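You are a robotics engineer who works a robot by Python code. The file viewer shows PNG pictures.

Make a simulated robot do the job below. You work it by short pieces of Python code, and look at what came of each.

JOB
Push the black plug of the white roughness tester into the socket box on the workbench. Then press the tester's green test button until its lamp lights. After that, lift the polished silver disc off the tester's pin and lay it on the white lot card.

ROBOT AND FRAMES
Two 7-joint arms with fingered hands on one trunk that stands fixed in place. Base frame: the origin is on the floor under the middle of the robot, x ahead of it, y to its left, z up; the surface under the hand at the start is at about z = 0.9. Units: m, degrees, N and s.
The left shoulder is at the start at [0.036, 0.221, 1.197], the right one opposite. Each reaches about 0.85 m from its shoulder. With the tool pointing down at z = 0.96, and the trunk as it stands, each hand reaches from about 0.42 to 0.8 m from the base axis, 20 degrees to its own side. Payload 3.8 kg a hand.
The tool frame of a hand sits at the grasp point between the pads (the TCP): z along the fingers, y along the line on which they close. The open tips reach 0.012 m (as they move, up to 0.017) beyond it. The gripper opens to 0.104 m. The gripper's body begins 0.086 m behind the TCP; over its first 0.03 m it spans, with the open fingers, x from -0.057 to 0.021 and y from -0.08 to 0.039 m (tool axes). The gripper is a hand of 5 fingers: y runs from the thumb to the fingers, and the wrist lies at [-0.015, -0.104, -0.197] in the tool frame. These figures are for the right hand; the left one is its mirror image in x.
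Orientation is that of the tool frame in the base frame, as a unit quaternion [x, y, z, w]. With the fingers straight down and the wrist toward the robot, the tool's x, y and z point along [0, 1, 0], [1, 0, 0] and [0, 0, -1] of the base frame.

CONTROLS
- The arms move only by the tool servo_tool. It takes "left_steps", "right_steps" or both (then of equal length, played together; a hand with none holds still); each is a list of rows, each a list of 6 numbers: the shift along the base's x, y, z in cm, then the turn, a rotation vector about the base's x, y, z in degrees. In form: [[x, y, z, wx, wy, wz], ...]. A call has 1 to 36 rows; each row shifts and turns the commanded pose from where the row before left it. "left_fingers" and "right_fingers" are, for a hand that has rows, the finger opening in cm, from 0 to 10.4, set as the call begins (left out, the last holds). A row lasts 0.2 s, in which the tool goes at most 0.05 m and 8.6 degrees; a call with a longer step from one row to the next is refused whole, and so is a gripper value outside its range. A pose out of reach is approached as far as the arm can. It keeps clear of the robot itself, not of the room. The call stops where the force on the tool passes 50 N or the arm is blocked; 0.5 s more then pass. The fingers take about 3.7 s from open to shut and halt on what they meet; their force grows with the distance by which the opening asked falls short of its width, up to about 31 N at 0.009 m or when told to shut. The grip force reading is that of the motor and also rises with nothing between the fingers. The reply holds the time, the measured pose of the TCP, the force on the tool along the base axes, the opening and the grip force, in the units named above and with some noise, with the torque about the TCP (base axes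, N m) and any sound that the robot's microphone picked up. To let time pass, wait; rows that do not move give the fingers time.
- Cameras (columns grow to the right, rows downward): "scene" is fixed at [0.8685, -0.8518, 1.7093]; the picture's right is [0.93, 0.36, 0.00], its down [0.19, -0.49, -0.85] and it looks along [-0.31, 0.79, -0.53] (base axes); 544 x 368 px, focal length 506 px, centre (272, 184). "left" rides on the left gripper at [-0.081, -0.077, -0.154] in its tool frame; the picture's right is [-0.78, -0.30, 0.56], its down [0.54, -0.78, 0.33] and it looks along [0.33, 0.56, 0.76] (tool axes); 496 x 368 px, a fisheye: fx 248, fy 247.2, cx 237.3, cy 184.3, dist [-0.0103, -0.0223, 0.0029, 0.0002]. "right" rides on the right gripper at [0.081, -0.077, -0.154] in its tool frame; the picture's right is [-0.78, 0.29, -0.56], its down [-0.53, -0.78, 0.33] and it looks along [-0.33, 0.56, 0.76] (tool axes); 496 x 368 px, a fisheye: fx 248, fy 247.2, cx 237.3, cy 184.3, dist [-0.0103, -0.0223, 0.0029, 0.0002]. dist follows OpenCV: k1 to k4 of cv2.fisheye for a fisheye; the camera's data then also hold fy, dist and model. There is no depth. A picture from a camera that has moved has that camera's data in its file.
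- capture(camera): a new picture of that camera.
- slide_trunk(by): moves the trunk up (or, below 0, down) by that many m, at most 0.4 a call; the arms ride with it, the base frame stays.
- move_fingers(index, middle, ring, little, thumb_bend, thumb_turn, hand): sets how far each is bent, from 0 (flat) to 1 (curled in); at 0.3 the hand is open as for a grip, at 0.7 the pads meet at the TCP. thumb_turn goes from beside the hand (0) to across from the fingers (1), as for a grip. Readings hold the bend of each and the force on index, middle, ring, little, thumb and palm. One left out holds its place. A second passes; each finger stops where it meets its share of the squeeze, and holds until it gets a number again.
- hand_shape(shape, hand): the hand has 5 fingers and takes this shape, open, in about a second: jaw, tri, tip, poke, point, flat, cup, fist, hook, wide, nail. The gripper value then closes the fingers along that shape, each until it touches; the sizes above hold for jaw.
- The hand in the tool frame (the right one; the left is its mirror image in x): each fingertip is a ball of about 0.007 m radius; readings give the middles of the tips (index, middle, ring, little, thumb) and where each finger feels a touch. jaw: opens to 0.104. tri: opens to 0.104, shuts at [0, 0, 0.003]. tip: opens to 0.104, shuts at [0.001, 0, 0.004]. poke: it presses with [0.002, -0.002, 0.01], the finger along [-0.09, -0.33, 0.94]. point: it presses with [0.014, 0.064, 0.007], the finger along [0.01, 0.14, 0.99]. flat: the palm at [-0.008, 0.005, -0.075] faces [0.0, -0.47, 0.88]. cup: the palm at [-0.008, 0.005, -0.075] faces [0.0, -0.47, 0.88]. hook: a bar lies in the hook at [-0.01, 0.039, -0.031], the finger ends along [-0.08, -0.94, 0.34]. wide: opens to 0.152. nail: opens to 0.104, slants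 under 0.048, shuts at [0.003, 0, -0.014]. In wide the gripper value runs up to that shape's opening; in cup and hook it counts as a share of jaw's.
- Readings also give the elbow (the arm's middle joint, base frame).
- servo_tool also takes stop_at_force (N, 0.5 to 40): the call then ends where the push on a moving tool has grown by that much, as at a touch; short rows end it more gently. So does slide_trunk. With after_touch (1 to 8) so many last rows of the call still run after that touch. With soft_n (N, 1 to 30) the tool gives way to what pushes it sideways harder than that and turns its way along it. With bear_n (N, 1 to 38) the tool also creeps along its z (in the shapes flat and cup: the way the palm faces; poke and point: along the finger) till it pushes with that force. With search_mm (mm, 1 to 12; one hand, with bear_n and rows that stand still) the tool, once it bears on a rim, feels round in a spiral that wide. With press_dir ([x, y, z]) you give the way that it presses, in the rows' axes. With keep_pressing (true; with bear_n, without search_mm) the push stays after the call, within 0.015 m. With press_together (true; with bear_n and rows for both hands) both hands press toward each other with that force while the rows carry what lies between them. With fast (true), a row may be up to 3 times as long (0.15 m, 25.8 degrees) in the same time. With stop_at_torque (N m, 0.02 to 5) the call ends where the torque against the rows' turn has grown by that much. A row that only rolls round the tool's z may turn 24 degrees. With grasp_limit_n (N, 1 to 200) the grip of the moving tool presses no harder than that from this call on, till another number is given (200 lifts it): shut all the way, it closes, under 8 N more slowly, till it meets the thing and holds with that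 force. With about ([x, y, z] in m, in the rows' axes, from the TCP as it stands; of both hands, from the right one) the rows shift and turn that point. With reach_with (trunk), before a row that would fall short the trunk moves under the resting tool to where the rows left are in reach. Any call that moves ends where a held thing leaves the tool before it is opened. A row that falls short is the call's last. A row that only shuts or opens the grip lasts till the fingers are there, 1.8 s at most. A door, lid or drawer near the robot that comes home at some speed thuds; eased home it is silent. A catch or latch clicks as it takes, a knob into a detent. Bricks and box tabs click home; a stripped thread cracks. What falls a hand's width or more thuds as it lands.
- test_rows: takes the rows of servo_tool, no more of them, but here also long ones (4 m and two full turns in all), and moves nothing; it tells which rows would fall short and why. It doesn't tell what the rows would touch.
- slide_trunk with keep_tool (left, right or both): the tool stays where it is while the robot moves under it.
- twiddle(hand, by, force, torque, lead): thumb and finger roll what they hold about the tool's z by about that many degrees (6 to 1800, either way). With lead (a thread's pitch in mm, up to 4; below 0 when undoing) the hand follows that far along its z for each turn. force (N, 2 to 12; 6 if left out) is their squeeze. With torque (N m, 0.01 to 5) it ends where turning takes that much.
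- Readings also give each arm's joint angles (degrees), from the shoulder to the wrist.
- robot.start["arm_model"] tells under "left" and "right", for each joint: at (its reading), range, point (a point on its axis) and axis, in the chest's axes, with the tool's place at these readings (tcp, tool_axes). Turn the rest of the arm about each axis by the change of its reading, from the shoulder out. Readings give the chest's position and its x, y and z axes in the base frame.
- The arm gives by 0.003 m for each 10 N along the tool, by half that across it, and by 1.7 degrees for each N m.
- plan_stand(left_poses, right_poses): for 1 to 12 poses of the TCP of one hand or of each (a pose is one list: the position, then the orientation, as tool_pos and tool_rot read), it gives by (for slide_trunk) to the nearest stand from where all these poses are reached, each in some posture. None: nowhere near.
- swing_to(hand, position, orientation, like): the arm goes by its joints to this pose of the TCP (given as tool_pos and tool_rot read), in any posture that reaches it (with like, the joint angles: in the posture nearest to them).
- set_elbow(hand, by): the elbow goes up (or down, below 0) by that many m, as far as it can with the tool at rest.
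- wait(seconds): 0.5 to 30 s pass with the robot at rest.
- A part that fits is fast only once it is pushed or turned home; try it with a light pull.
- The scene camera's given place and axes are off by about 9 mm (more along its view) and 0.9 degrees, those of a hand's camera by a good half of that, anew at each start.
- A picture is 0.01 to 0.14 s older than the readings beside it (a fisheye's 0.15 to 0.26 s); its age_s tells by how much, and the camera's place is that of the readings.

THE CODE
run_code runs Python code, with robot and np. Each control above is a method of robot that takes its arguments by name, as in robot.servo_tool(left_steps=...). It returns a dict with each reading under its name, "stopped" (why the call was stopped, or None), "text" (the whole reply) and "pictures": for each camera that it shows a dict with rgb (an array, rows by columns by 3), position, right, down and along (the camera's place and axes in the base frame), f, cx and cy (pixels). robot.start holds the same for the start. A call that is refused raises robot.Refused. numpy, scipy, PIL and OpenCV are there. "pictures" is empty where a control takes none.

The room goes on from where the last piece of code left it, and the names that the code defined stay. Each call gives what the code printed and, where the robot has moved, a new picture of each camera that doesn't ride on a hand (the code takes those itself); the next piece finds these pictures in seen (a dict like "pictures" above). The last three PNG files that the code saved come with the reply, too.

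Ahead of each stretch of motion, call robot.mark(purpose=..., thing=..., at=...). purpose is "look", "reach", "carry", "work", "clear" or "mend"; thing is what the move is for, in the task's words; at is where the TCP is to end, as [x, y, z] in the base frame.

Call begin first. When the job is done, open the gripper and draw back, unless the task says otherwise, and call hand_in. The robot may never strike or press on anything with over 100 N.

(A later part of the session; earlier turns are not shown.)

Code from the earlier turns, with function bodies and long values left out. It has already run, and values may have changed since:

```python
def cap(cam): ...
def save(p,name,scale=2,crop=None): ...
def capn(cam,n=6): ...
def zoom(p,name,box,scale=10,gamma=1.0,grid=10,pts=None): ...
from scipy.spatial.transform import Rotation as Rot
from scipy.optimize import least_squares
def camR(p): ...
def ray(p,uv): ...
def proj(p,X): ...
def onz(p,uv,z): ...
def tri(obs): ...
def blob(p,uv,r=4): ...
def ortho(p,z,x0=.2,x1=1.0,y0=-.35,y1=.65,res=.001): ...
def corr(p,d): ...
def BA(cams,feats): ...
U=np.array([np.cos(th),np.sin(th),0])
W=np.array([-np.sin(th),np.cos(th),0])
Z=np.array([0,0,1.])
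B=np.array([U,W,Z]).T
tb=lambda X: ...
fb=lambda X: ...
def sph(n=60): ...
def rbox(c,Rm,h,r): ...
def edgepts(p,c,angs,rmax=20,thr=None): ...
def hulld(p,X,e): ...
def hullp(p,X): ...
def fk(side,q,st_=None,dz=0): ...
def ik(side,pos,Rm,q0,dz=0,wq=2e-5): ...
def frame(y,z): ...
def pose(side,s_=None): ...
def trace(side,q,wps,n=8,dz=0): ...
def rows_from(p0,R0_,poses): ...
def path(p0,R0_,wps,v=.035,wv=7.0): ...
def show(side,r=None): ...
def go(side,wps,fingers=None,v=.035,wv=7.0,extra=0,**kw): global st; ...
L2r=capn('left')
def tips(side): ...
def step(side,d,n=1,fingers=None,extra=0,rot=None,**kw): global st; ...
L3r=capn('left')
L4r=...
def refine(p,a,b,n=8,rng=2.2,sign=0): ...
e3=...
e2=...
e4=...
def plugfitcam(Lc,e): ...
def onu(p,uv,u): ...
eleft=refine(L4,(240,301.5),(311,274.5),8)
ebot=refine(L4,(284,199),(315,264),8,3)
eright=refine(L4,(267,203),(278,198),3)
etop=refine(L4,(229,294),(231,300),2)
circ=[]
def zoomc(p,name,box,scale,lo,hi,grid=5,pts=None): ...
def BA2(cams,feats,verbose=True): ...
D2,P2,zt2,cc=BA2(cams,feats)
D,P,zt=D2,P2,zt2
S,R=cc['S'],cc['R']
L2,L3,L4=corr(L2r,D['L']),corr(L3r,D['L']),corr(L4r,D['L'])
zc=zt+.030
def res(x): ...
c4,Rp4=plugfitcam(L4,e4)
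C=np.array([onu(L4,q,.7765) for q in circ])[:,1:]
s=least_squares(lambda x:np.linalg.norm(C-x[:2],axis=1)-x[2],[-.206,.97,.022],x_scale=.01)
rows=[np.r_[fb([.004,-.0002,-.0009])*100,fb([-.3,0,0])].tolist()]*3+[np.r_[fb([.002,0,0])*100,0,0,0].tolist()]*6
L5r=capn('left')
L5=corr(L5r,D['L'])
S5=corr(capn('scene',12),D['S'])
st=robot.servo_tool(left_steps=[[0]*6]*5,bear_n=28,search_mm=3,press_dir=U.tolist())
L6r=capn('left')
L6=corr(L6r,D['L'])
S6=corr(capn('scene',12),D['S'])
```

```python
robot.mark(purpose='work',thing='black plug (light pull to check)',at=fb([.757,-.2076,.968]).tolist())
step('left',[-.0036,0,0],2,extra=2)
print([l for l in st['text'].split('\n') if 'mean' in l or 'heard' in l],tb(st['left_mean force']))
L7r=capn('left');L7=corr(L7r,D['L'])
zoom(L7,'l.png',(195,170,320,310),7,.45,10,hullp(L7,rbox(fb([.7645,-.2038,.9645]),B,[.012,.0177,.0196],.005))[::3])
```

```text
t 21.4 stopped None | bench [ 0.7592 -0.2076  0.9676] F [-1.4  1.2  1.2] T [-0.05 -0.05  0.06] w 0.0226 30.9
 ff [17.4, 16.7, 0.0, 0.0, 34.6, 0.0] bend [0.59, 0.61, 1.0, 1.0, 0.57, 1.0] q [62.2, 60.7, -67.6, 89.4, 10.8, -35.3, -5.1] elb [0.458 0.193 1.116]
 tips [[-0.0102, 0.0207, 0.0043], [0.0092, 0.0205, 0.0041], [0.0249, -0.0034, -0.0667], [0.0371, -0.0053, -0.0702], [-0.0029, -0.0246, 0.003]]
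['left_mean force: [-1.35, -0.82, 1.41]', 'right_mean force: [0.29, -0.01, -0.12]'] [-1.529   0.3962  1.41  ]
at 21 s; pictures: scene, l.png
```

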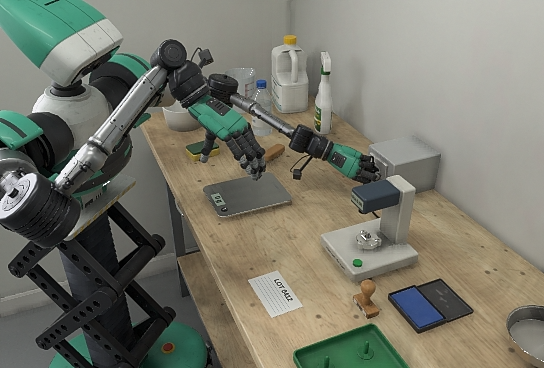

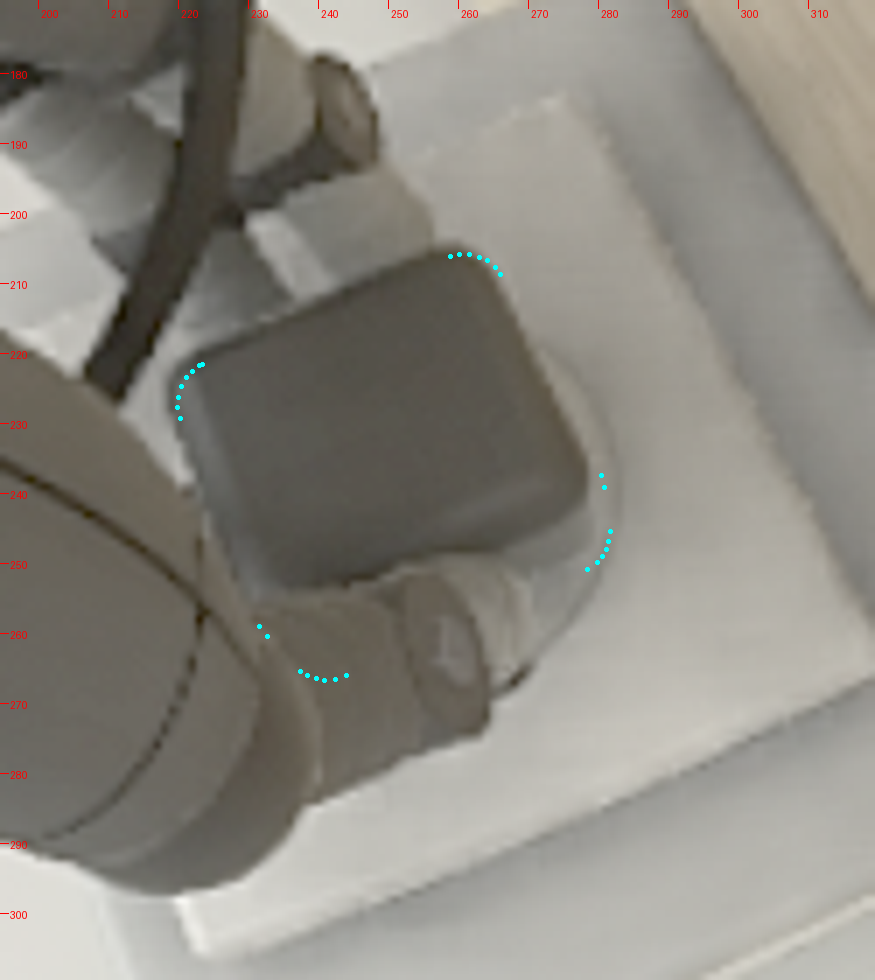

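```python
step('left',[-.0022,0,0],1,extra=2)
print([l for l in st['text'].split('\n') if 'heard' in l],tb(st['left_mean force']))
L8r=capn('left');L8=corr(L8r,D['L'])
zoom(L8,'l.png',(195,170,320,310),7,.45,10)
zoom(L4,'l2.png',(40,0,260,115),4,.8,10)
for n,uv in dict(headFrontBot=(80,1),headBackBot=(116,53),headBackBotL=(111,67),headTopBack=(87,81),headTopFront=(52,24),probe=(103,10)).items():
    d=ray(L4,uv);print(n,[tb(L4['position']+d*(w-L4['position']@W)/(d@W)) for w in (-.41,-.439,-.468)])
```

```text
t 22.1 stopped None | bench [ 0.7589 -0.2076  0.9674] F [3.5 0.7 1.6] T [-0.06 -0.08  0.06] w 0.0226 30.7
 ff [17.2, 16.2, 0.0, 0.0, 33.7, 0.0] bend [0.59, 0.6, 1.0, 1.0, 0.57, 1.0] q [62.1, 60.8, -67.5, 89.7, 10.6, -35.6, -4.9] elb [0.458 0.193 1.116]
 tips [[-0.0102, 0.0207, 0.0043], [0.0092, 0.0205, 0.0041], [0.0249, -0.0034, -0.0667], [0.0371, -0.0053, -0.0702], [-0.002, -0.0237, 0.0021]]
[] [2.8996 0.5182 1.89  ]
headFrontBot [array([ 0.5521, -0.41  ,  1.0464]), array([ 0.5523, -0.439 ,  1.0548]), array([ 0.5525, -0.468 ,  1.0631])]
headBackBot [array([ 0.6342, -0.41  ,  1.0372]), array([ 0.6429, -0.439 ,  1.0446]), array([ 0.6516, -0.468 ,  1.0521])]
headBackBotL [array([ 0.6477, -0.41  ,  1.0505]), array([ 0.6578, -0.439 ,  1.0593]), array([ 0.6678, -0.468 ,  1.0682])]
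headTopBack [array([ 0.6482, -0.41  ,  1.0858]), array([ 0.6583, -0.439 ,  1.0982]), array([ 0.6684, -0.468 ,  1.1107])]
headTopFront [array([ 0.5566, -0.41  ,  1.0864]), array([ 0.5573, -0.439 ,  1.099 ]), array([ 0.5579, -0.468 ,  1.1115])]
probe [array([ 0.5774, -0.41  ,  1.0284]), array([ 0.5802, -0.439 ,  1.0349]), array([ 0.583 , -0.468 ,  1.0414])]
at 22 s; pictures: scene, l.png, l2.png
```

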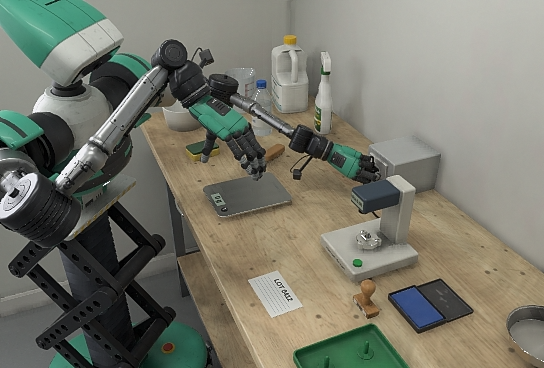

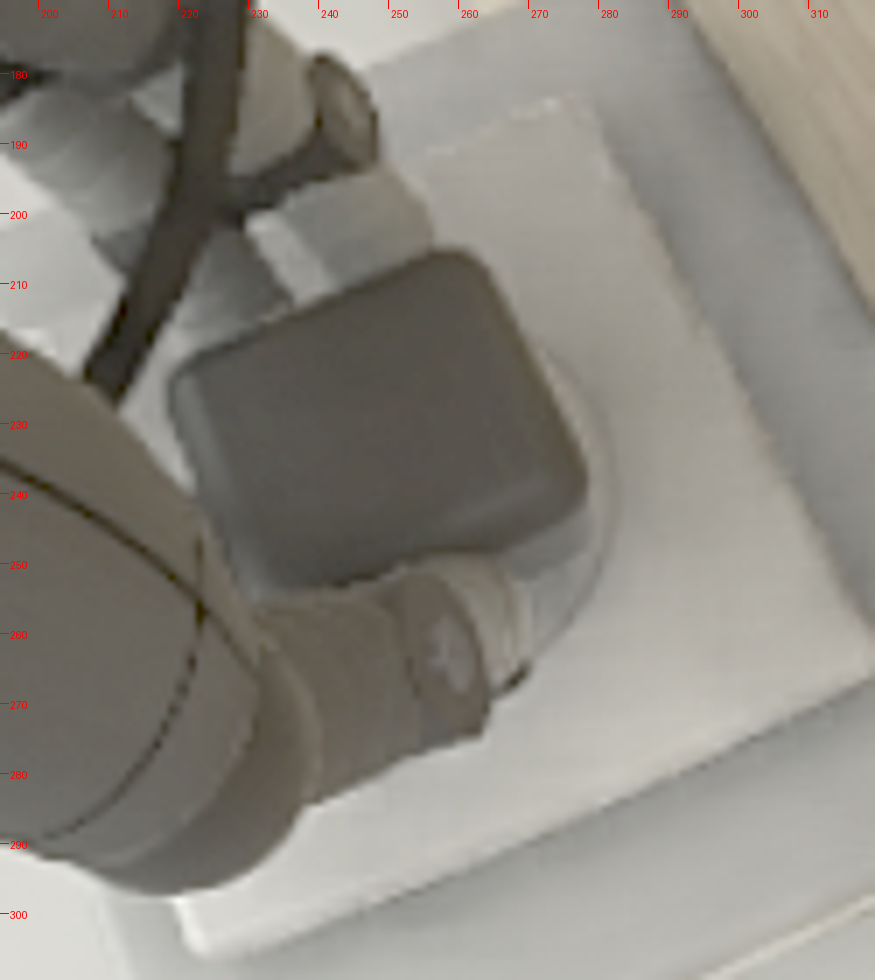

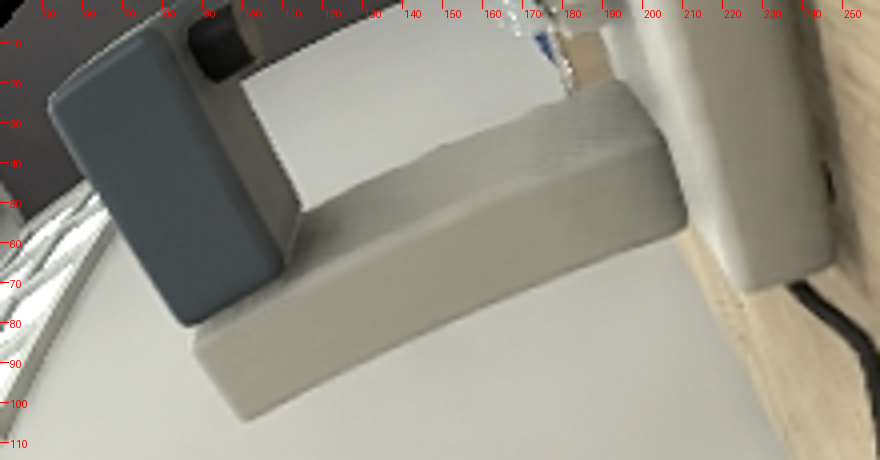

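```python
pback=fb([.64,-.198,1.02])
robot.mark(purpose='clear',thing='black plug',at=pback.tolist())
step('left',[0,0,0],1,fingers=5.8)
p,Rm=pose('left')
go('left',[(pback,Rm)],v=.02)
print([l for l in st['text'].split('\n') if 'heard' in l])
L9r=capn('left',10);L9=corr(L9r,D['L']);R9=corr(capn('right'),D['R'])
zoom(L9,'l.png',(0,0,496,368),2,.8,20)
q=proj(L9,fb([.5967,-.4386,.95]))[0].astype(int);print(q)
zoom(L9,'l2.png',(q[0]-35,max(0,q[1]-35),q[0]+35,q[1]+35),14,1,10)
zoom(R9,'r.png',(0,10,170,150),6,.8,10)
```

```text
t 23.7 stopped None | bench [ 0.756  -0.2088  0.9691] F [-2.6  1.9  0.8] T [-0.05 -0.06 -0.01] w 0.0591 0.0
 ff [0.1, 0.0, 0.0, 0.0, 0.1, 0.0] bend [0.47, 0.47, 0.95, 0.96, 0.47, 1.0] q [62.1, 60.8, -67.5, 89.8, 10.5, -35.6, -4.9] elb [0.458 0.193 1.116]
 tips [[-0.0098, 0.0356, 0.0042], [0.0093, 0.0365, 0.0043], [0.0249, -0.0077, -0.0544], [0.0364, -0.0081, -0.062], [0.0004, -0.0372, 0.0036]]
t 25.8 stopped None | bench [ 0.6599 -0.1883  1.0116] F [35.3 -3.9 -6.2] T [ 0.11 -0.45  1.16] w 0.062 0.0
 ff [0.0, 0.0, 0.1, 0.0, 0.1, 0.0] bend [0.45, 0.47, 0.95, 0.96, 0.47, 1.0] q [59.8, 68.4, -64.6, 116.6, 8.5, -58.0, 0.3] elb [0.452 0.232 1.131]
 tips [[-0.008, 0.0406, 0.0052], [0.0093, 0.0365, 0.0043], [0.0248, -0.0069, -0.0552], [0.0364, -0.0081, -0.062], [0.0004, -0.0372, 0.0036]]
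[]
[202  16]
at 26 s; pictures: scene, l.png, l2.png, r.png
```

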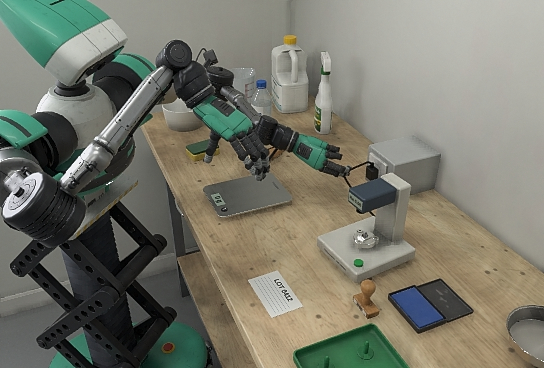

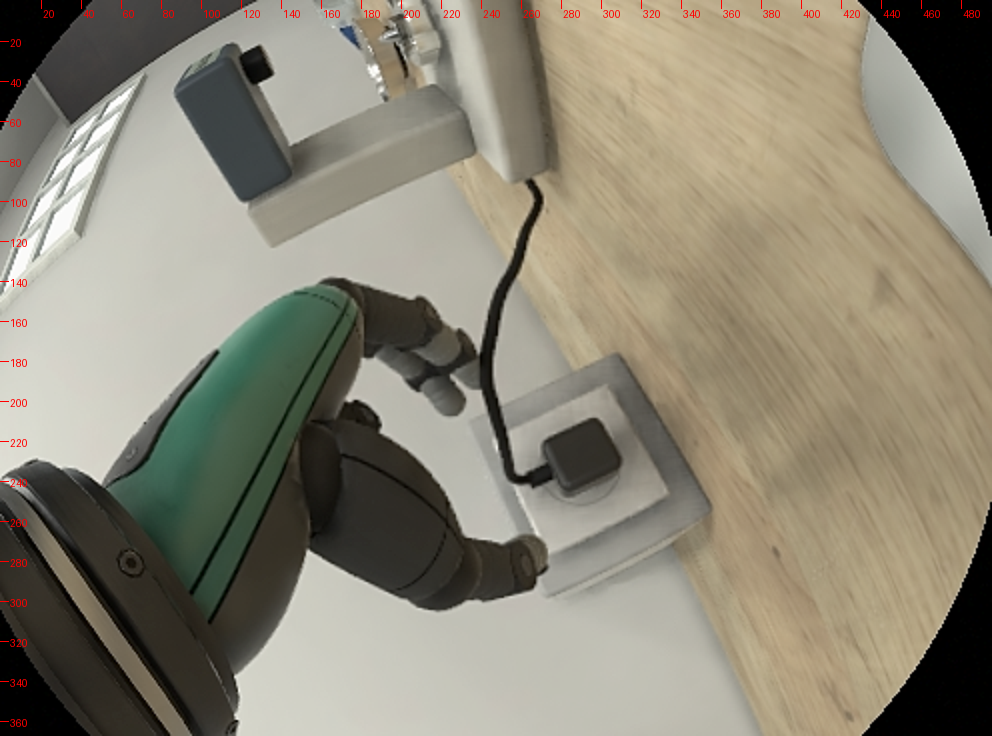

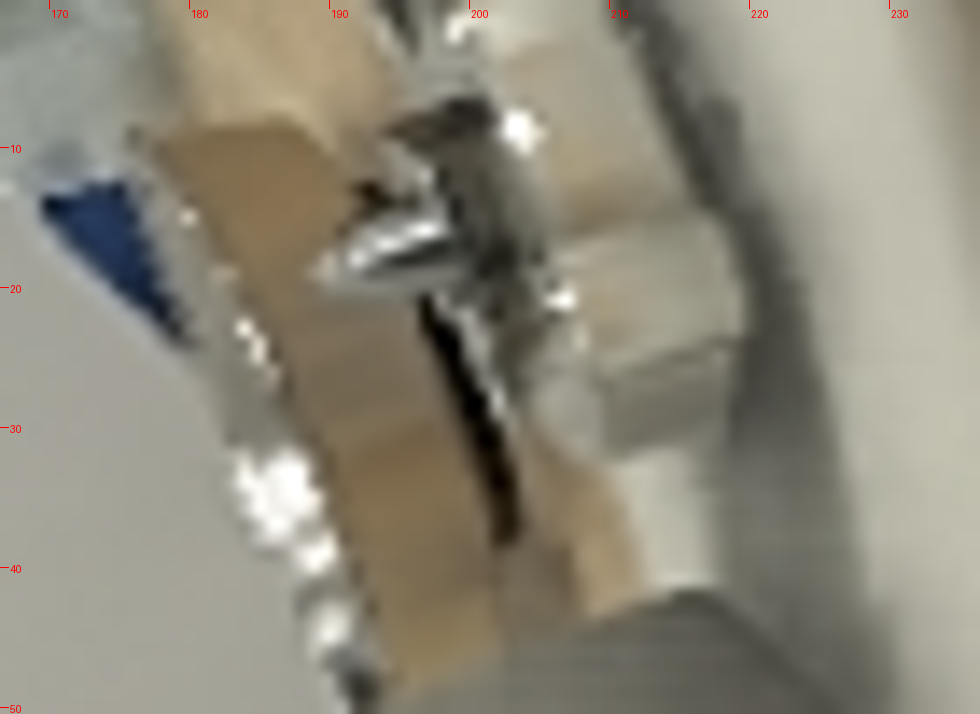

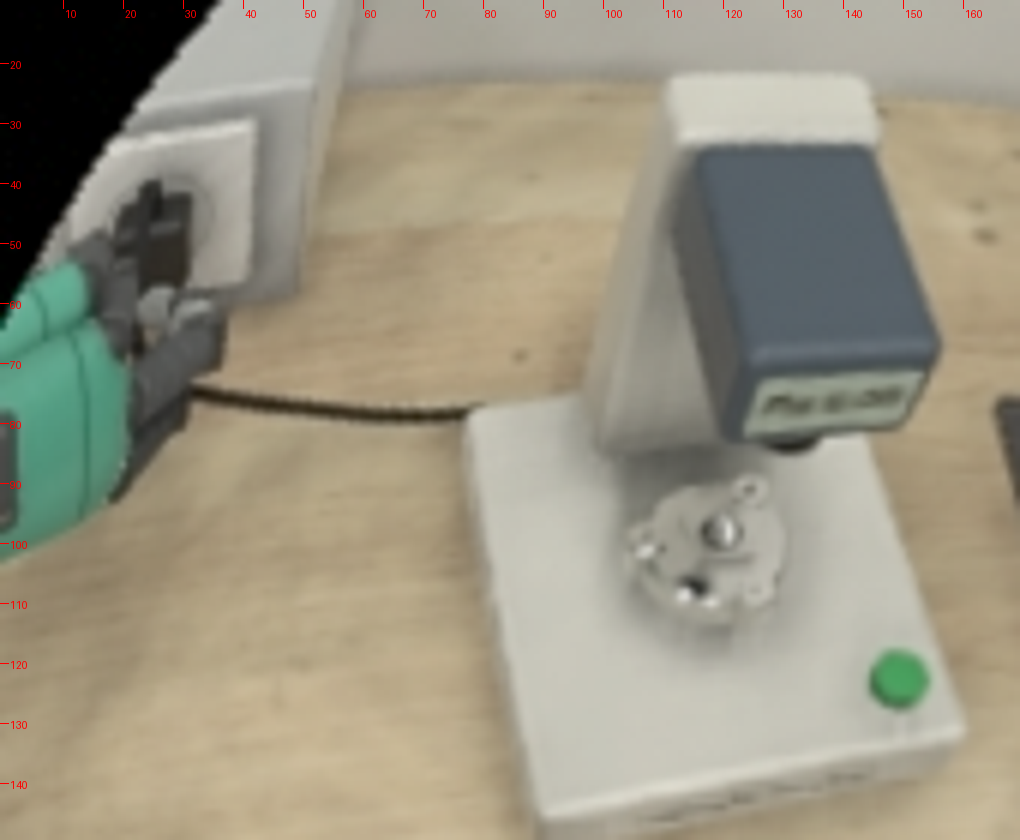

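```python
print([l for l in st['text'].split('\n') if not l.startswith('right')])
S9=corr(capn('scene',10),D['S'])
print(tb(tips('left')))
zoom(L9,'l.png',(180,80,320,270),5,.6,10,proj(L9,tips('left')))
zoom(S9,'s.png',(310,140,400,225),11,.6,10,proj(S9,tips('left')))
zoom(R9,'r.png',(0,25,90,105),11,.55,10,proj(R9,tips('left')))
```

```text
['clock: 25.8', 'left_tool_pos: [0.5951, 0.3418, 1.0116]', 'left_tool_rot: [0.767, 0.332, 0.489, -0.25]', 'left_ft_force: [27.4, 22.6, -6.2]', 'left_wrist_torque: [0.4, -0.23, 1.16]', 'left_grip_width: 0.062', 'left_grip_force: 0.0', 'left_shape: tri', 'left_bend: [0.45, 0.47, 0.95, 0.96, 0.47, 1.0]', 'left_finger forces: [0.0, 0.0, 0.1, 0.0, 0.1, 0.0]', 'left_fingertips: [[-0.008, 0.0406, 0.0052], [0.0093, 0.0365, 0.0043], [0.0248, -0.0069, -0.0552], [0.0364, -0.0081, -0.062], [0.0004, -0.0372, 0.0036]]', 'left_joint angles: [59.8, 68.4, -64.6, 116.6, 8.5, -58.0, 0.3]', 'left_elbow: [0.1487, 0.4857, 1.1313]', "left joints allow a turn about the tool's z of: [210.0, -220.0]", 'trunk travel left (down, up): [-0.271, 0.185]', 'chest position: [0.0034, 0.0052, 1.1998]', 'chest axes: [[0.9953, 0.0002, -0.0968], [-0.0006, 1.0, -0.0041], [0.0968, 0.0042, 0.9953]]']
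[[ 0.6638 -0.2282  0.9998]
 [ 0.6696 -0.2247  1.0163]
 [ 0.619  -0.1864  1.0566]
 [ 0.6173 -0.1861  1.07  ]
 [ 0.6613 -0.151   1.0127]]
at 26 s; pictures: l.png, s.png, r.png
```

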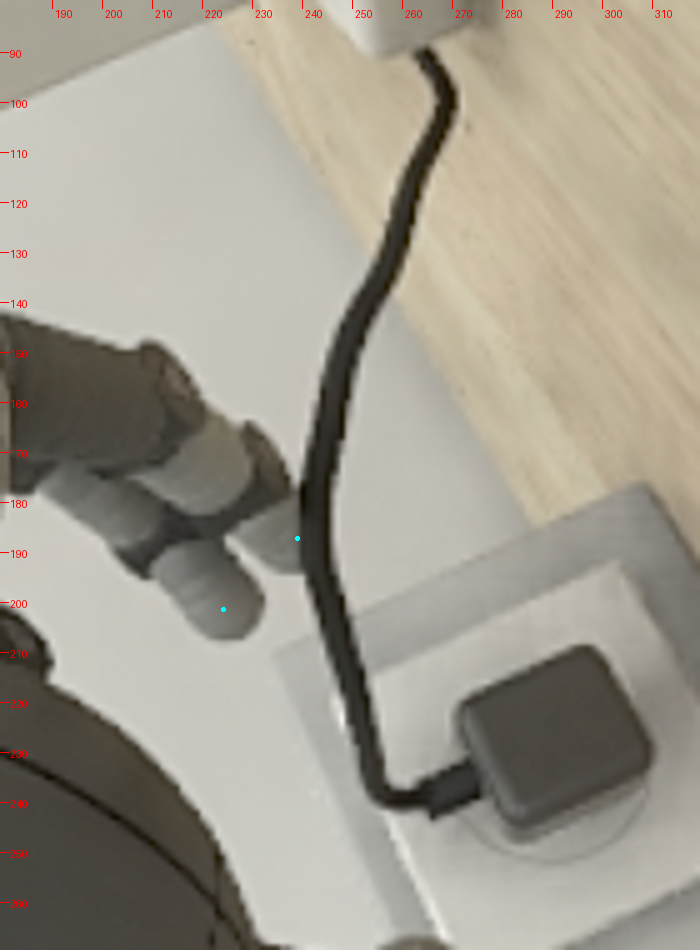

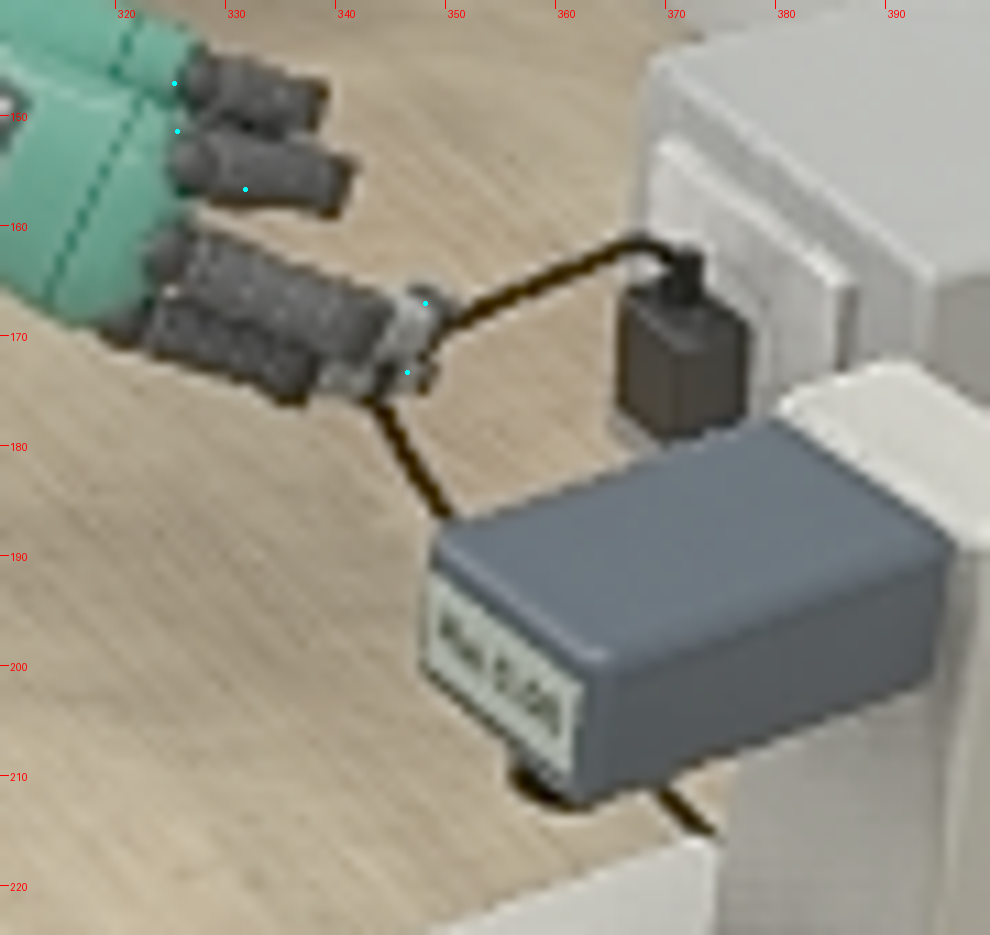

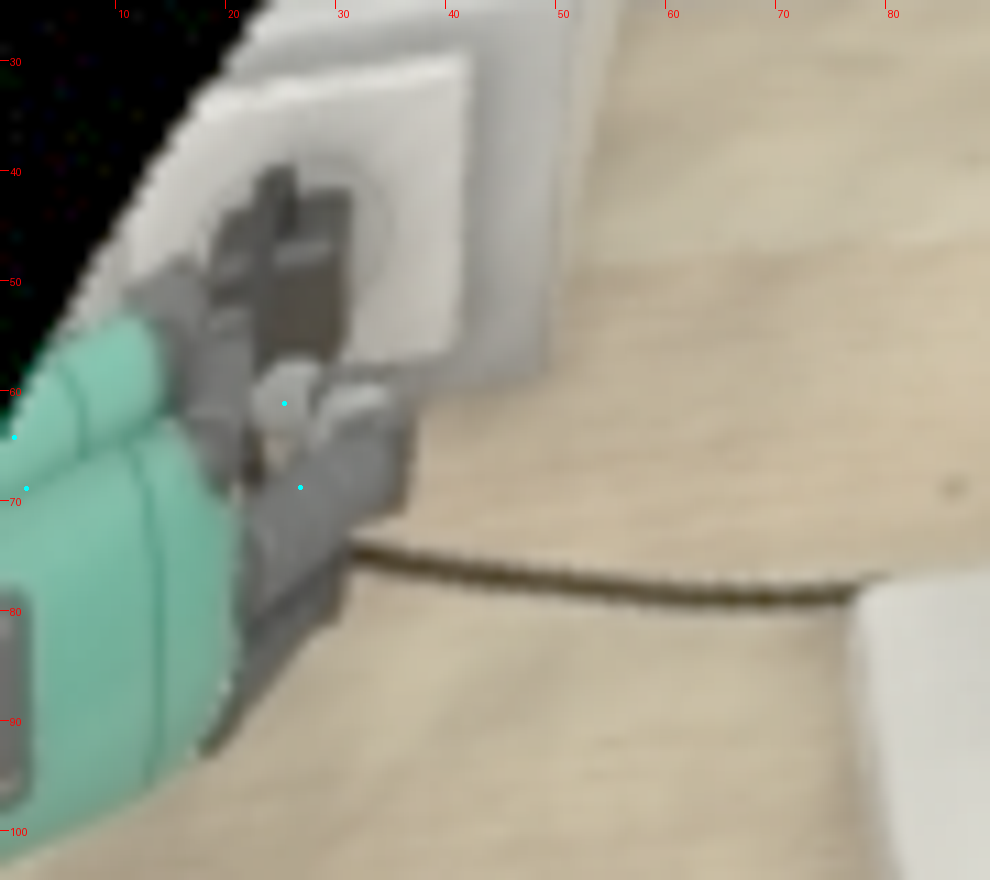

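```python
robot.mark(purpose='mend',thing='cord of the black plug, caught on the index finger',at=fb([.685,-.2,1.017]).tolist())
step('left',[.045,-.002,-.003],4,fingers=10.4,extra=4)
print(tb(st['left_mean force']),[l for l in st['text'].split('\n') if 'heard' in l])
def look3(lb=(170,80,330,290),sb=(310,140,400,225),rb_=(0,25,90,105)):
    global Lc,Sc,Rc
    Lc=corr(capn('left'),D['L']);Rc=corr(capn('right'),D['R']);Sc=corr(capn('scene'),D['S'])
    for p,n,b in ((Lc,'l.png',lb),(Sc,'s.png',sb),(Rc,'r.png',rb_)):
        zoom(p,n,b,max(2,int(1000/max(b[2]-b[0],b[3]-b[1]))),.7,10 if b[2]-b[0]<250 else 20)
look3();print(tb(tips('left')))
```

```text
t 27.5 stopped None | bench [ 0.6827 -0.2001  1.0145] F [-2.7 -0.8  0.1] T [ 0.01  0.05 -0.13] w 0.1029 0.1
 ff [0.0, 0.0, 0.1, 0.0, 0.1, 0.0] bend [0.31, 0.3, 0.95, 0.96, 0.3, 0.97] q [61.0, 68.0, -63.9, 110.0, 13.4, -49.1, -4.2] elb [0.454 0.226 1.131]
 tips [[-0.0078, 0.057, 0.0032], [0.0092, 0.0591, 0.0038], [0.0248, -0.0069, -0.0552], [0.0364, -0.0081, -0.062], [-0.0005, -0.0602, 0.002]]
[-2.2186 -0.8742  0.28  ] []
[[ 0.6823 -0.2566  1.0033]
 [ 0.6899 -0.2595  1.0184]
 [ 0.6428 -0.1954  1.0603]
 [ 0.6414 -0.1949  1.0737]
 [ 0.6843 -0.1399  1.0161]]
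at 28 s; pictures: scene, l.png, s.png, r.png
```

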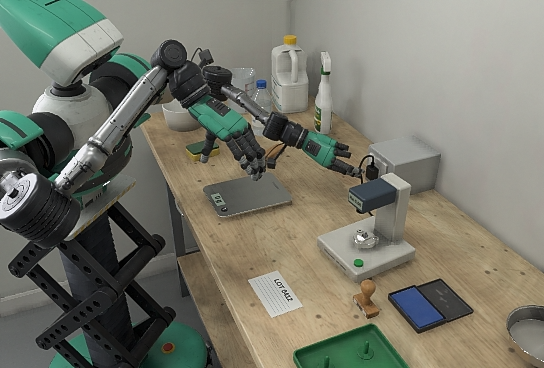

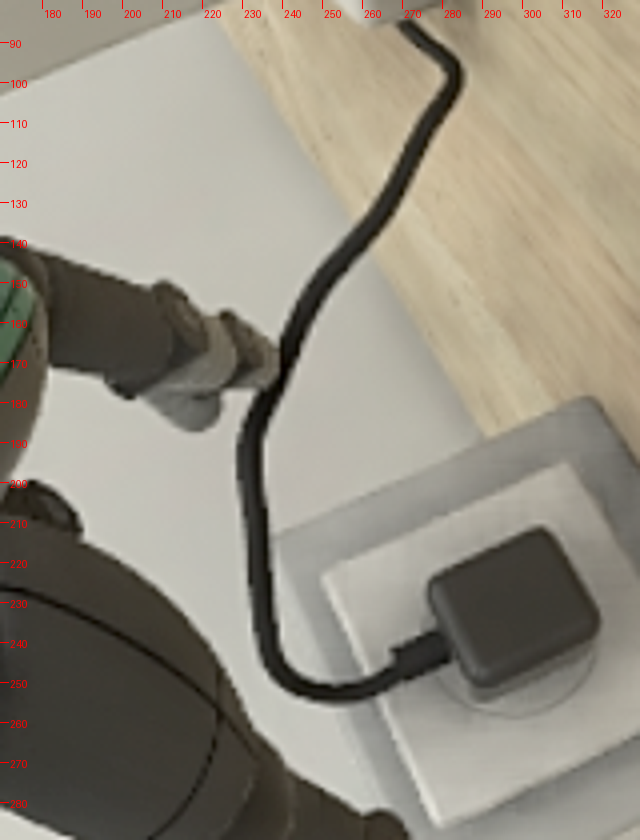

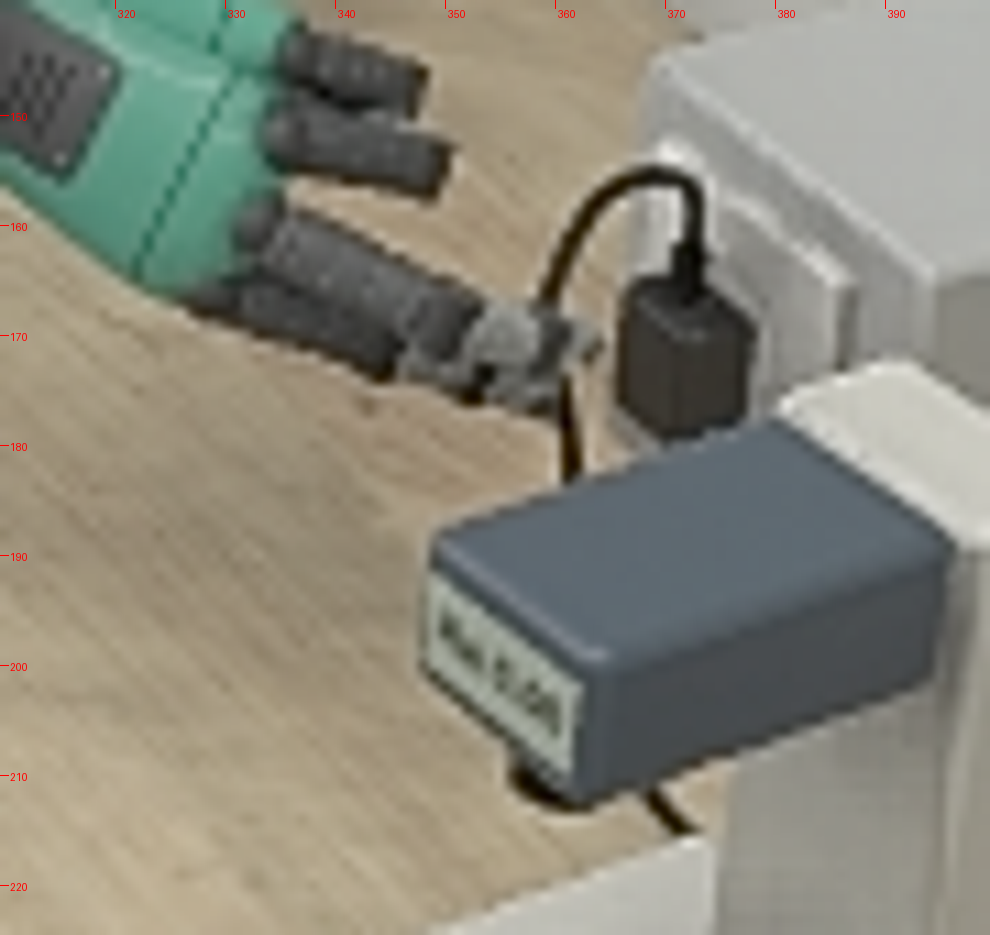

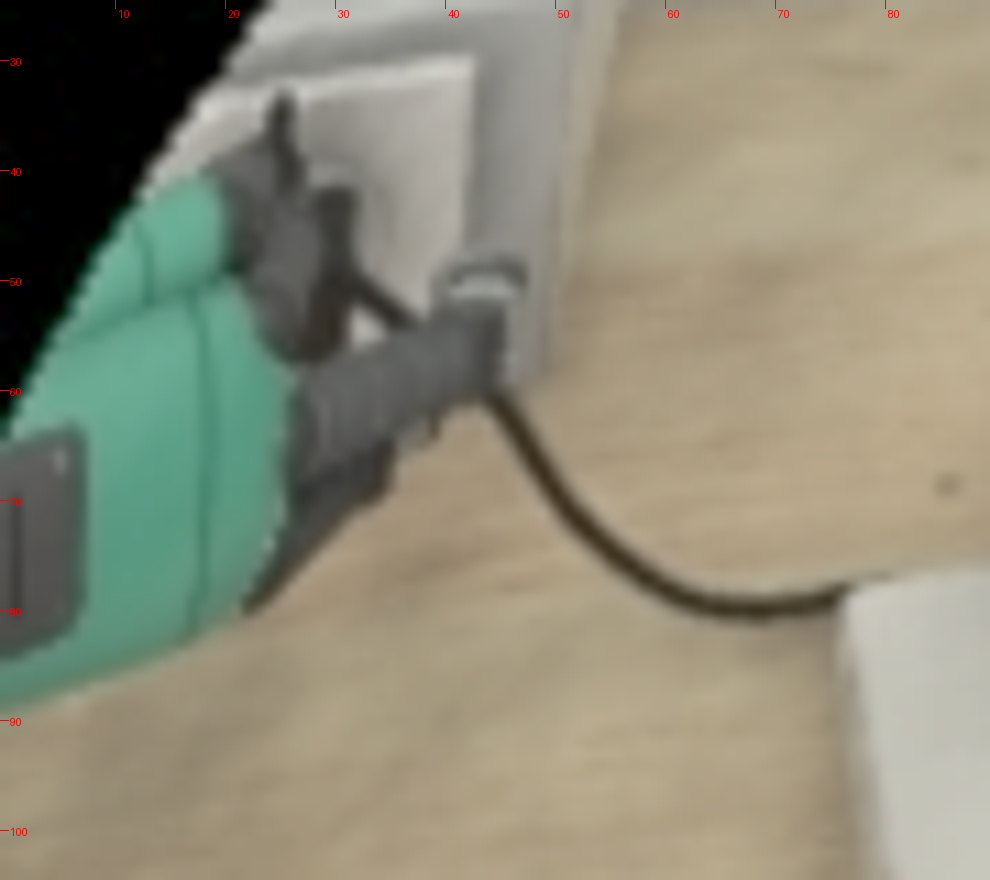

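```python
L10,S10,R10=Lc,Sc,Rc
zoom(S10,'s.png',(310,165,430,290),8,1,10)
zoom(R10,'r.png',(70,15,180,155),7,1,10)
zoom(L9,'l.png',(180,0,250,60),14,1,10)
for uv in [(231,192),(242,167),(250,149)]:
    d=ray(L10,uv);print(uv)
    for t in np.arange(.21,.30,.012):
        X=L10['position']+t*d;print('  ',tb(X),proj(S10,X)[0].round(1),proj(R10,X)[0].round(1))
```

```text
(231, 192)
   [ 0.6839 -0.236   1.0118] [354.8 169.4] [31.4 56.4]
   [ 0.694  -0.2425  1.0118] [359.3 169.7] [34.9 52.7]
   [ 0.7041 -0.249   1.0118] [363.8 170. ] [38.3 49.1]
   [ 0.7142 -0.2555  1.0119] [368.3 170.4] [41.7 45.7]
   [ 0.7243 -0.262   1.0119] [372.9 170.7] [45.  42.4]
   [ 0.7343 -0.2685  1.0119] [377.4 171.1] [48.3 39.2]
   [ 0.7444 -0.275   1.0119] [381.9 171.4] [51.6 36.1]
   [ 0.7545 -0.2815  1.0119] [386.5 171.8] [54.8 33.2]
(242, 167)
   [ 0.6743 -0.2485  0.9949] [353.7 177.7] [36.3 64.6]
   [ 0.6839 -0.2557  0.9939] [358.2 178.5] [39.9 61.3]
   [ 0.6934 -0.2629  0.9929] [362.6 179.4] [43.4 58.1]
   [ 0.7029 -0.2701  0.9919] [367.1 180.2] [47.  55.1]
   [ 0.7125 -0.2774  0.991 ] [371.5 181. ] [50.4 52.1]
   [ 0.722  -0.2846  0.99  ] [376.  181.9] [53.8 49.3]
   [ 0.7316 -0.2918  0.989 ] [380.5 182.7] [57.1 46.6]
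   [ 0.7411 -0.299   0.9881] [385.  183.6] [60.4 44. ]
(250, 149)
   [ 0.6662 -0.2565  0.9827] [352.3 183.7] [39.4 70.9]
   [ 0.6752 -0.2642  0.981 ] [356.7 184.8] [43.1 67.9]
   [ 0.6843 -0.2719  0.9793] [361.1 186. ] [46.7 65.1]
   [ 0.6934 -0.2796  0.9777] [365.5 187.2] [50.3 62.3]
   [ 0.7024 -0.2873  0.976 ] [369.9 188.4] [53.8 59.6]
   [ 0.7115 -0.2949  0.9744] [374.3 189.6] [57.3 57.1]
   [ 0.7206 -0.3026  0.9727] [378.7 190.8] [60.7 54.6]
   [ 0.7297 -0.3103  0.971 ] [383.2 192. ] [64.  52.2]
at 28 s; pictures: s.png, r.png, l.png
```

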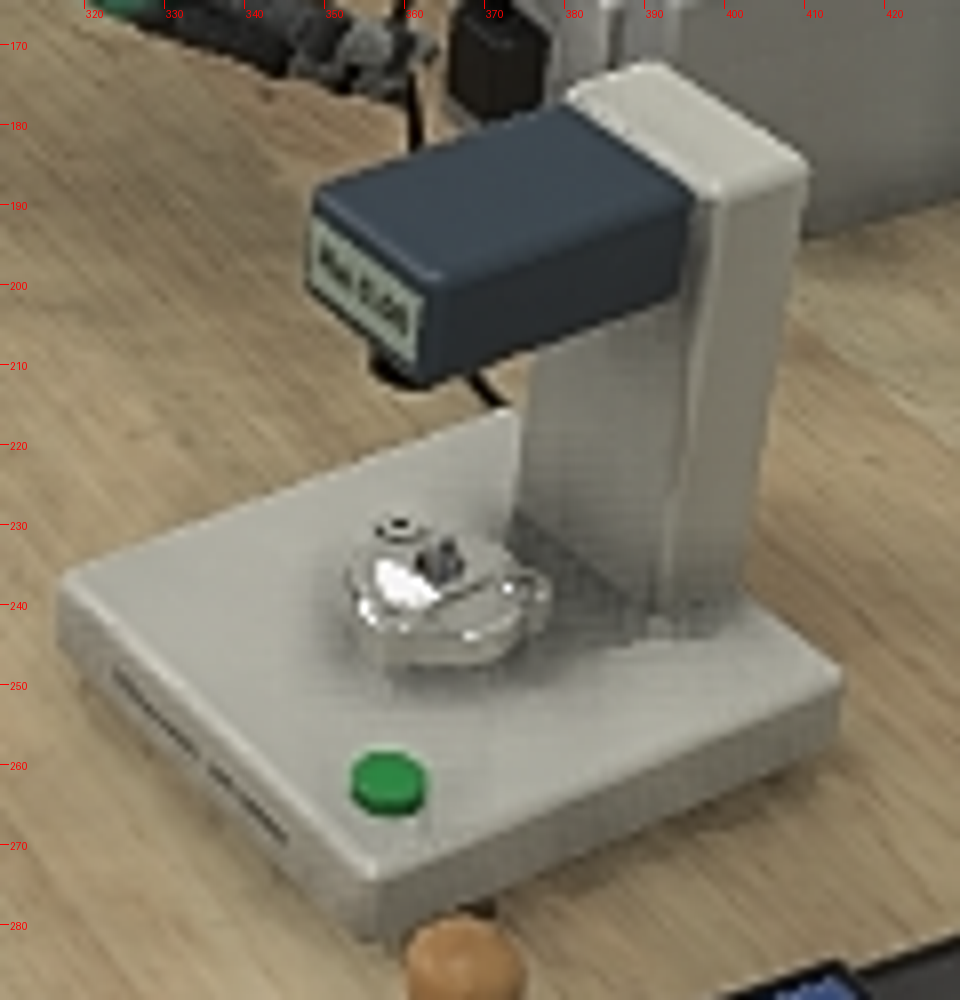

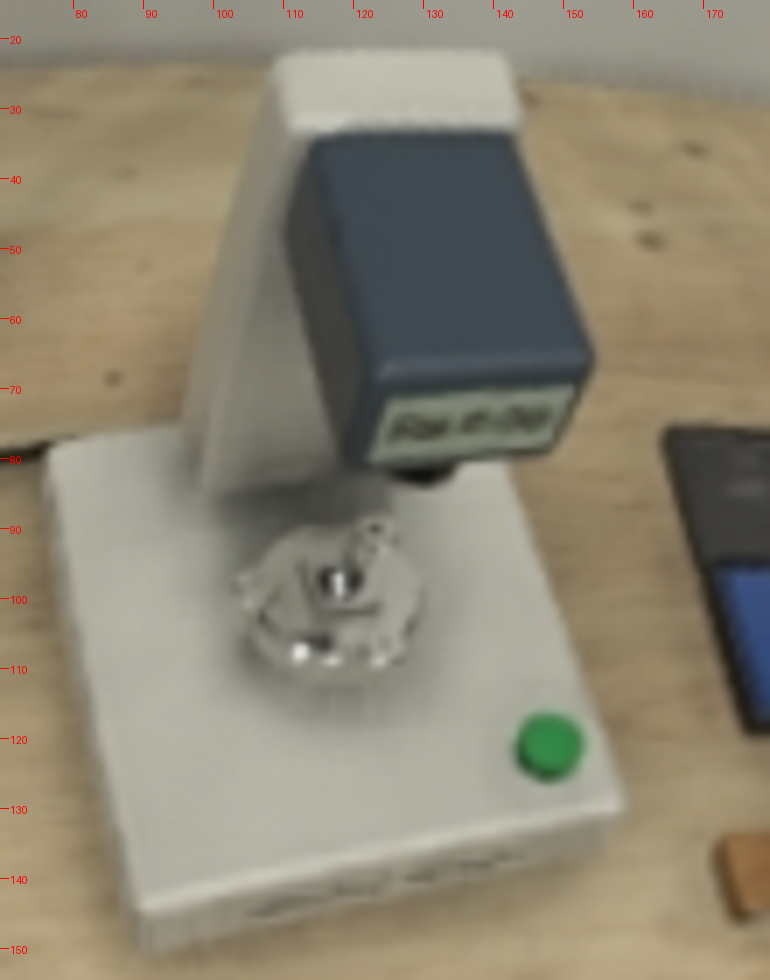

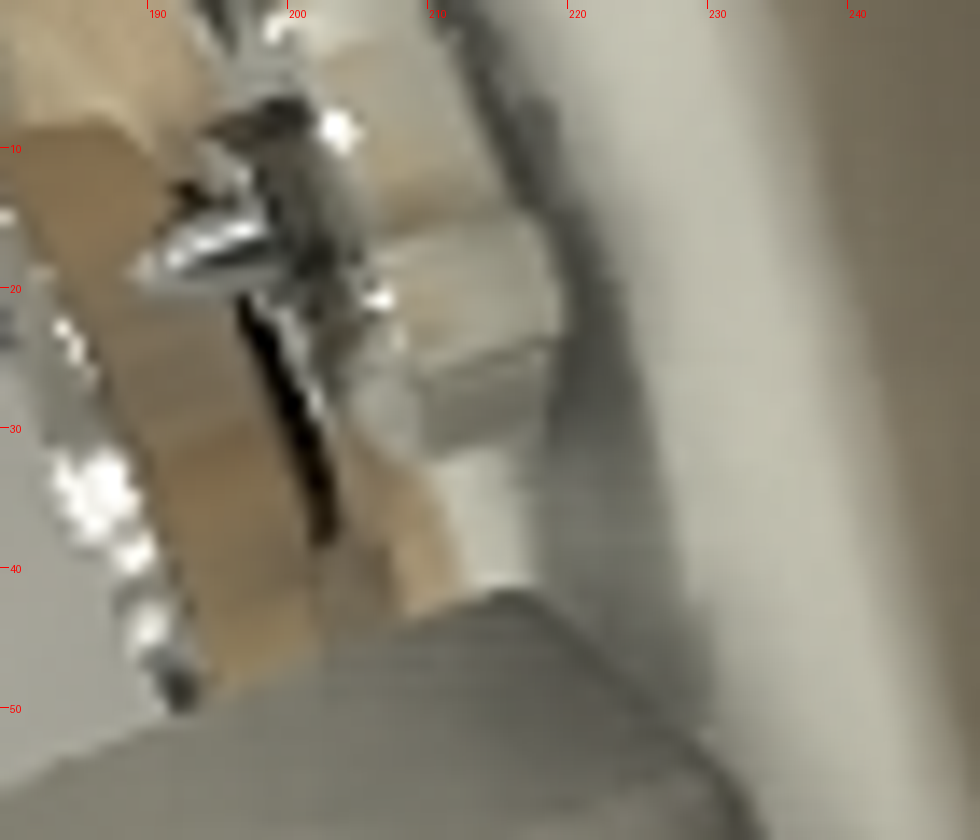

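```python
new={}
for n,(a_,b_) in dict(btn=((358.2,261.6),(148.2,120.6)),bFL=((316.8,236.6),(88.8,144.5)),bFR=((356.2,274.2),(158.8,129.5)),dTL=((348.6,192),(125.3,71.3)),dTR=((362.3,201.7),(152.5,69.4)),colTBL=((392,172),(108.7,22)),lugB=((375,237.2),(123.2,90)),lugL=((359.5,230.5),(105.8,99))).items():
    z=P[n][2];x1,x2=tb(onz(S10,a_,z)),tb(onz(R10,b_,z));new[n]=(x1+x2)/2;print(n,tb(P[n]),x1,x2)
A=np.array([tb(P[n])[:2] for n in new]);Bn=np.array([new[n][:2] for n in new]);c0=np.array([.5967,-.4386])
r2=lambda a:np.array([[np.cos(a),-np.sin(a)],[np.sin(a),np.cos(a)]])
s=least_squares(lambda x:((A-c0)@r2(x[2]).T+c0+x[:2]-Bn).ravel(),[0,0,0]);print('tester moved',s.x[:2],np.degrees(s.x[2]));tmove=s.x
dc=c0+s.x[:2];print('disc centre',dc)
def onvert(p,uv,xy):
    d=tb(ray(p,uv));o=tb(p['position']);t=((xy-o[:2])@d[:2])/(d[:2]@d[:2]);return o+t*d
print('pin tip',onvert(L9,(189,19),dc),'pin foot',onvert(L9,(198.5,16),dc))
v=tb(L9['position'])[:2]-dc;v/=np.linalg.norm(v)
print('rim top',onvert(L9,(205.5,14),dc+.026*v),'rim bot',onvert(L9,(215.5,11),dc+.026*v))
print('lug top',onvert(L9,(207.5,22),new['lugL'][:2]+.006*v),'lug bot',onvert(L9,(219.5,19),new['lugL'][:2]+.006*v))
for uv in [(446,204),(448,193),(455,188),(469,196),(475,207),(468,228),(461,228.5),(455,223)]:
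    x=tb(onz(cc['L1'],uv,.9545));print(x,np.linalg.norm(x[:2]-c0))
for uv in [(455,201),(464.5,194),(472.5,209),(464,216.5)]: print('boss',tb(onz(cc['L1'],uv,.959)))
p,Rm=pose('left');pback=fb([.635,-.2,1.045])
robot.mark(purpose='clear',thing='black plug and its cord',at=pback.tolist())
go('left',[(pback,Rot.from_rotvec(-Z*np.radians(12)).as_matrix()@Rm)],v=.02,stop_at_force=6)
look3((0,0,496,368))
```

```text
btn [ 0.5352 -0.4944  0.9439] [ 0.5376 -0.4953  0.9439] [ 0.5372 -0.4942  0.9439]
bFL [ 0.5139 -0.3608  0.9338] [ 0.5017 -0.3652  0.9338] [ 0.5031 -0.3616  0.9338]
bFR [ 0.5139 -0.5157  0.934 ] [ 0.5176 -0.5203  0.934 ] [ 0.5187 -0.5177  0.934 ]
dTL [ 0.5562 -0.415   1.0836] [ 0.5472 -0.4166  1.0836] [ 0.5497 -0.4136  1.0836]
dTR [ 0.5563 -0.4622  1.0828] [ 0.555  -0.4612  1.0828] [ 0.5553 -0.4625  1.0828]
colTBL [ 0.6877 -0.4075  1.0884] [ 0.6829 -0.3905  1.0884] [ 0.682  -0.391   1.0884]
lugB [ 0.6162 -0.4562  0.9553] [ 0.6135 -0.4477  0.9553] [ 0.6142 -0.4477  0.9553]
lugL [ 0.6013 -0.4139  0.9546] [ 0.5945 -0.4096  0.9546] [ 0.593  -0.4062  0.9546]
tester moved [-0.004   0.0058] 6.228098605259978
disc centre [ 0.5927 -0.4328]
pin tip [ 0.5913 -0.4334  0.9683] pin foot [ 0.5919 -0.4331  0.9559]
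rim top [ 0.5838 -0.4084  0.9514] rim bot [ 0.5842 -0.4083  0.9392]
lug top [ 0.5925 -0.4019  0.9532] lug bot [ 0.5937 -0.4014  0.9388]
[ 0.6124 -0.4164  0.9545] 0.02716143218134078
[ 0.6213 -0.4294  0.9545] 0.026248658606138505
[ 0.6209 -0.4454  0.9545] 0.02517642929976554
[ 0.6017 -0.4606  0.9545] 0.022572204878127063
[ 0.5859 -0.4598  0.9545] 0.023762511875026062
[ 0.573  -0.4288  0.9545] 0.02560599513097349
[ 0.5786 -0.4178  0.9545] 0.027578718109481107
[ 0.5884 -0.4134  0.9545] 0.026531213278650097
boss [ 0.6081 -0.4278  0.959 ]
boss [ 0.6071 -0.4498  0.959 ]
boss [ 0.5864 -0.4482  0.959 ]
boss [ 0.587  -0.4276  0.959 ]
t 30.2 stopped None | bench [ 0.6356 -0.2     1.0447] F [-0.6 -0.3  0.5] T [-0.04  0.01  0.  ] w 0.1029 0.1
 ff [0.0, 0.0, 0.0, 0.0, 0.1, 0.0] bend [0.32, 0.3, 0.95, 0.96, 0.3, 0.97] q [62.0, 76.5, -63.2, 119.8, 22.4, -40.8, -11.3] elb [0.441 0.259 1.155]
 tips [[-0.0079, 0.0537, 0.0043], [0.0092, 0.0591, 0.0038], [0.0248, -0.0069, -0.0552], [0.0364, -0.0081, -0.062], [-0.0005, -0.0602, 0.002]]
at 30 s; pictures: scene, l.png, s.png, r.png
```

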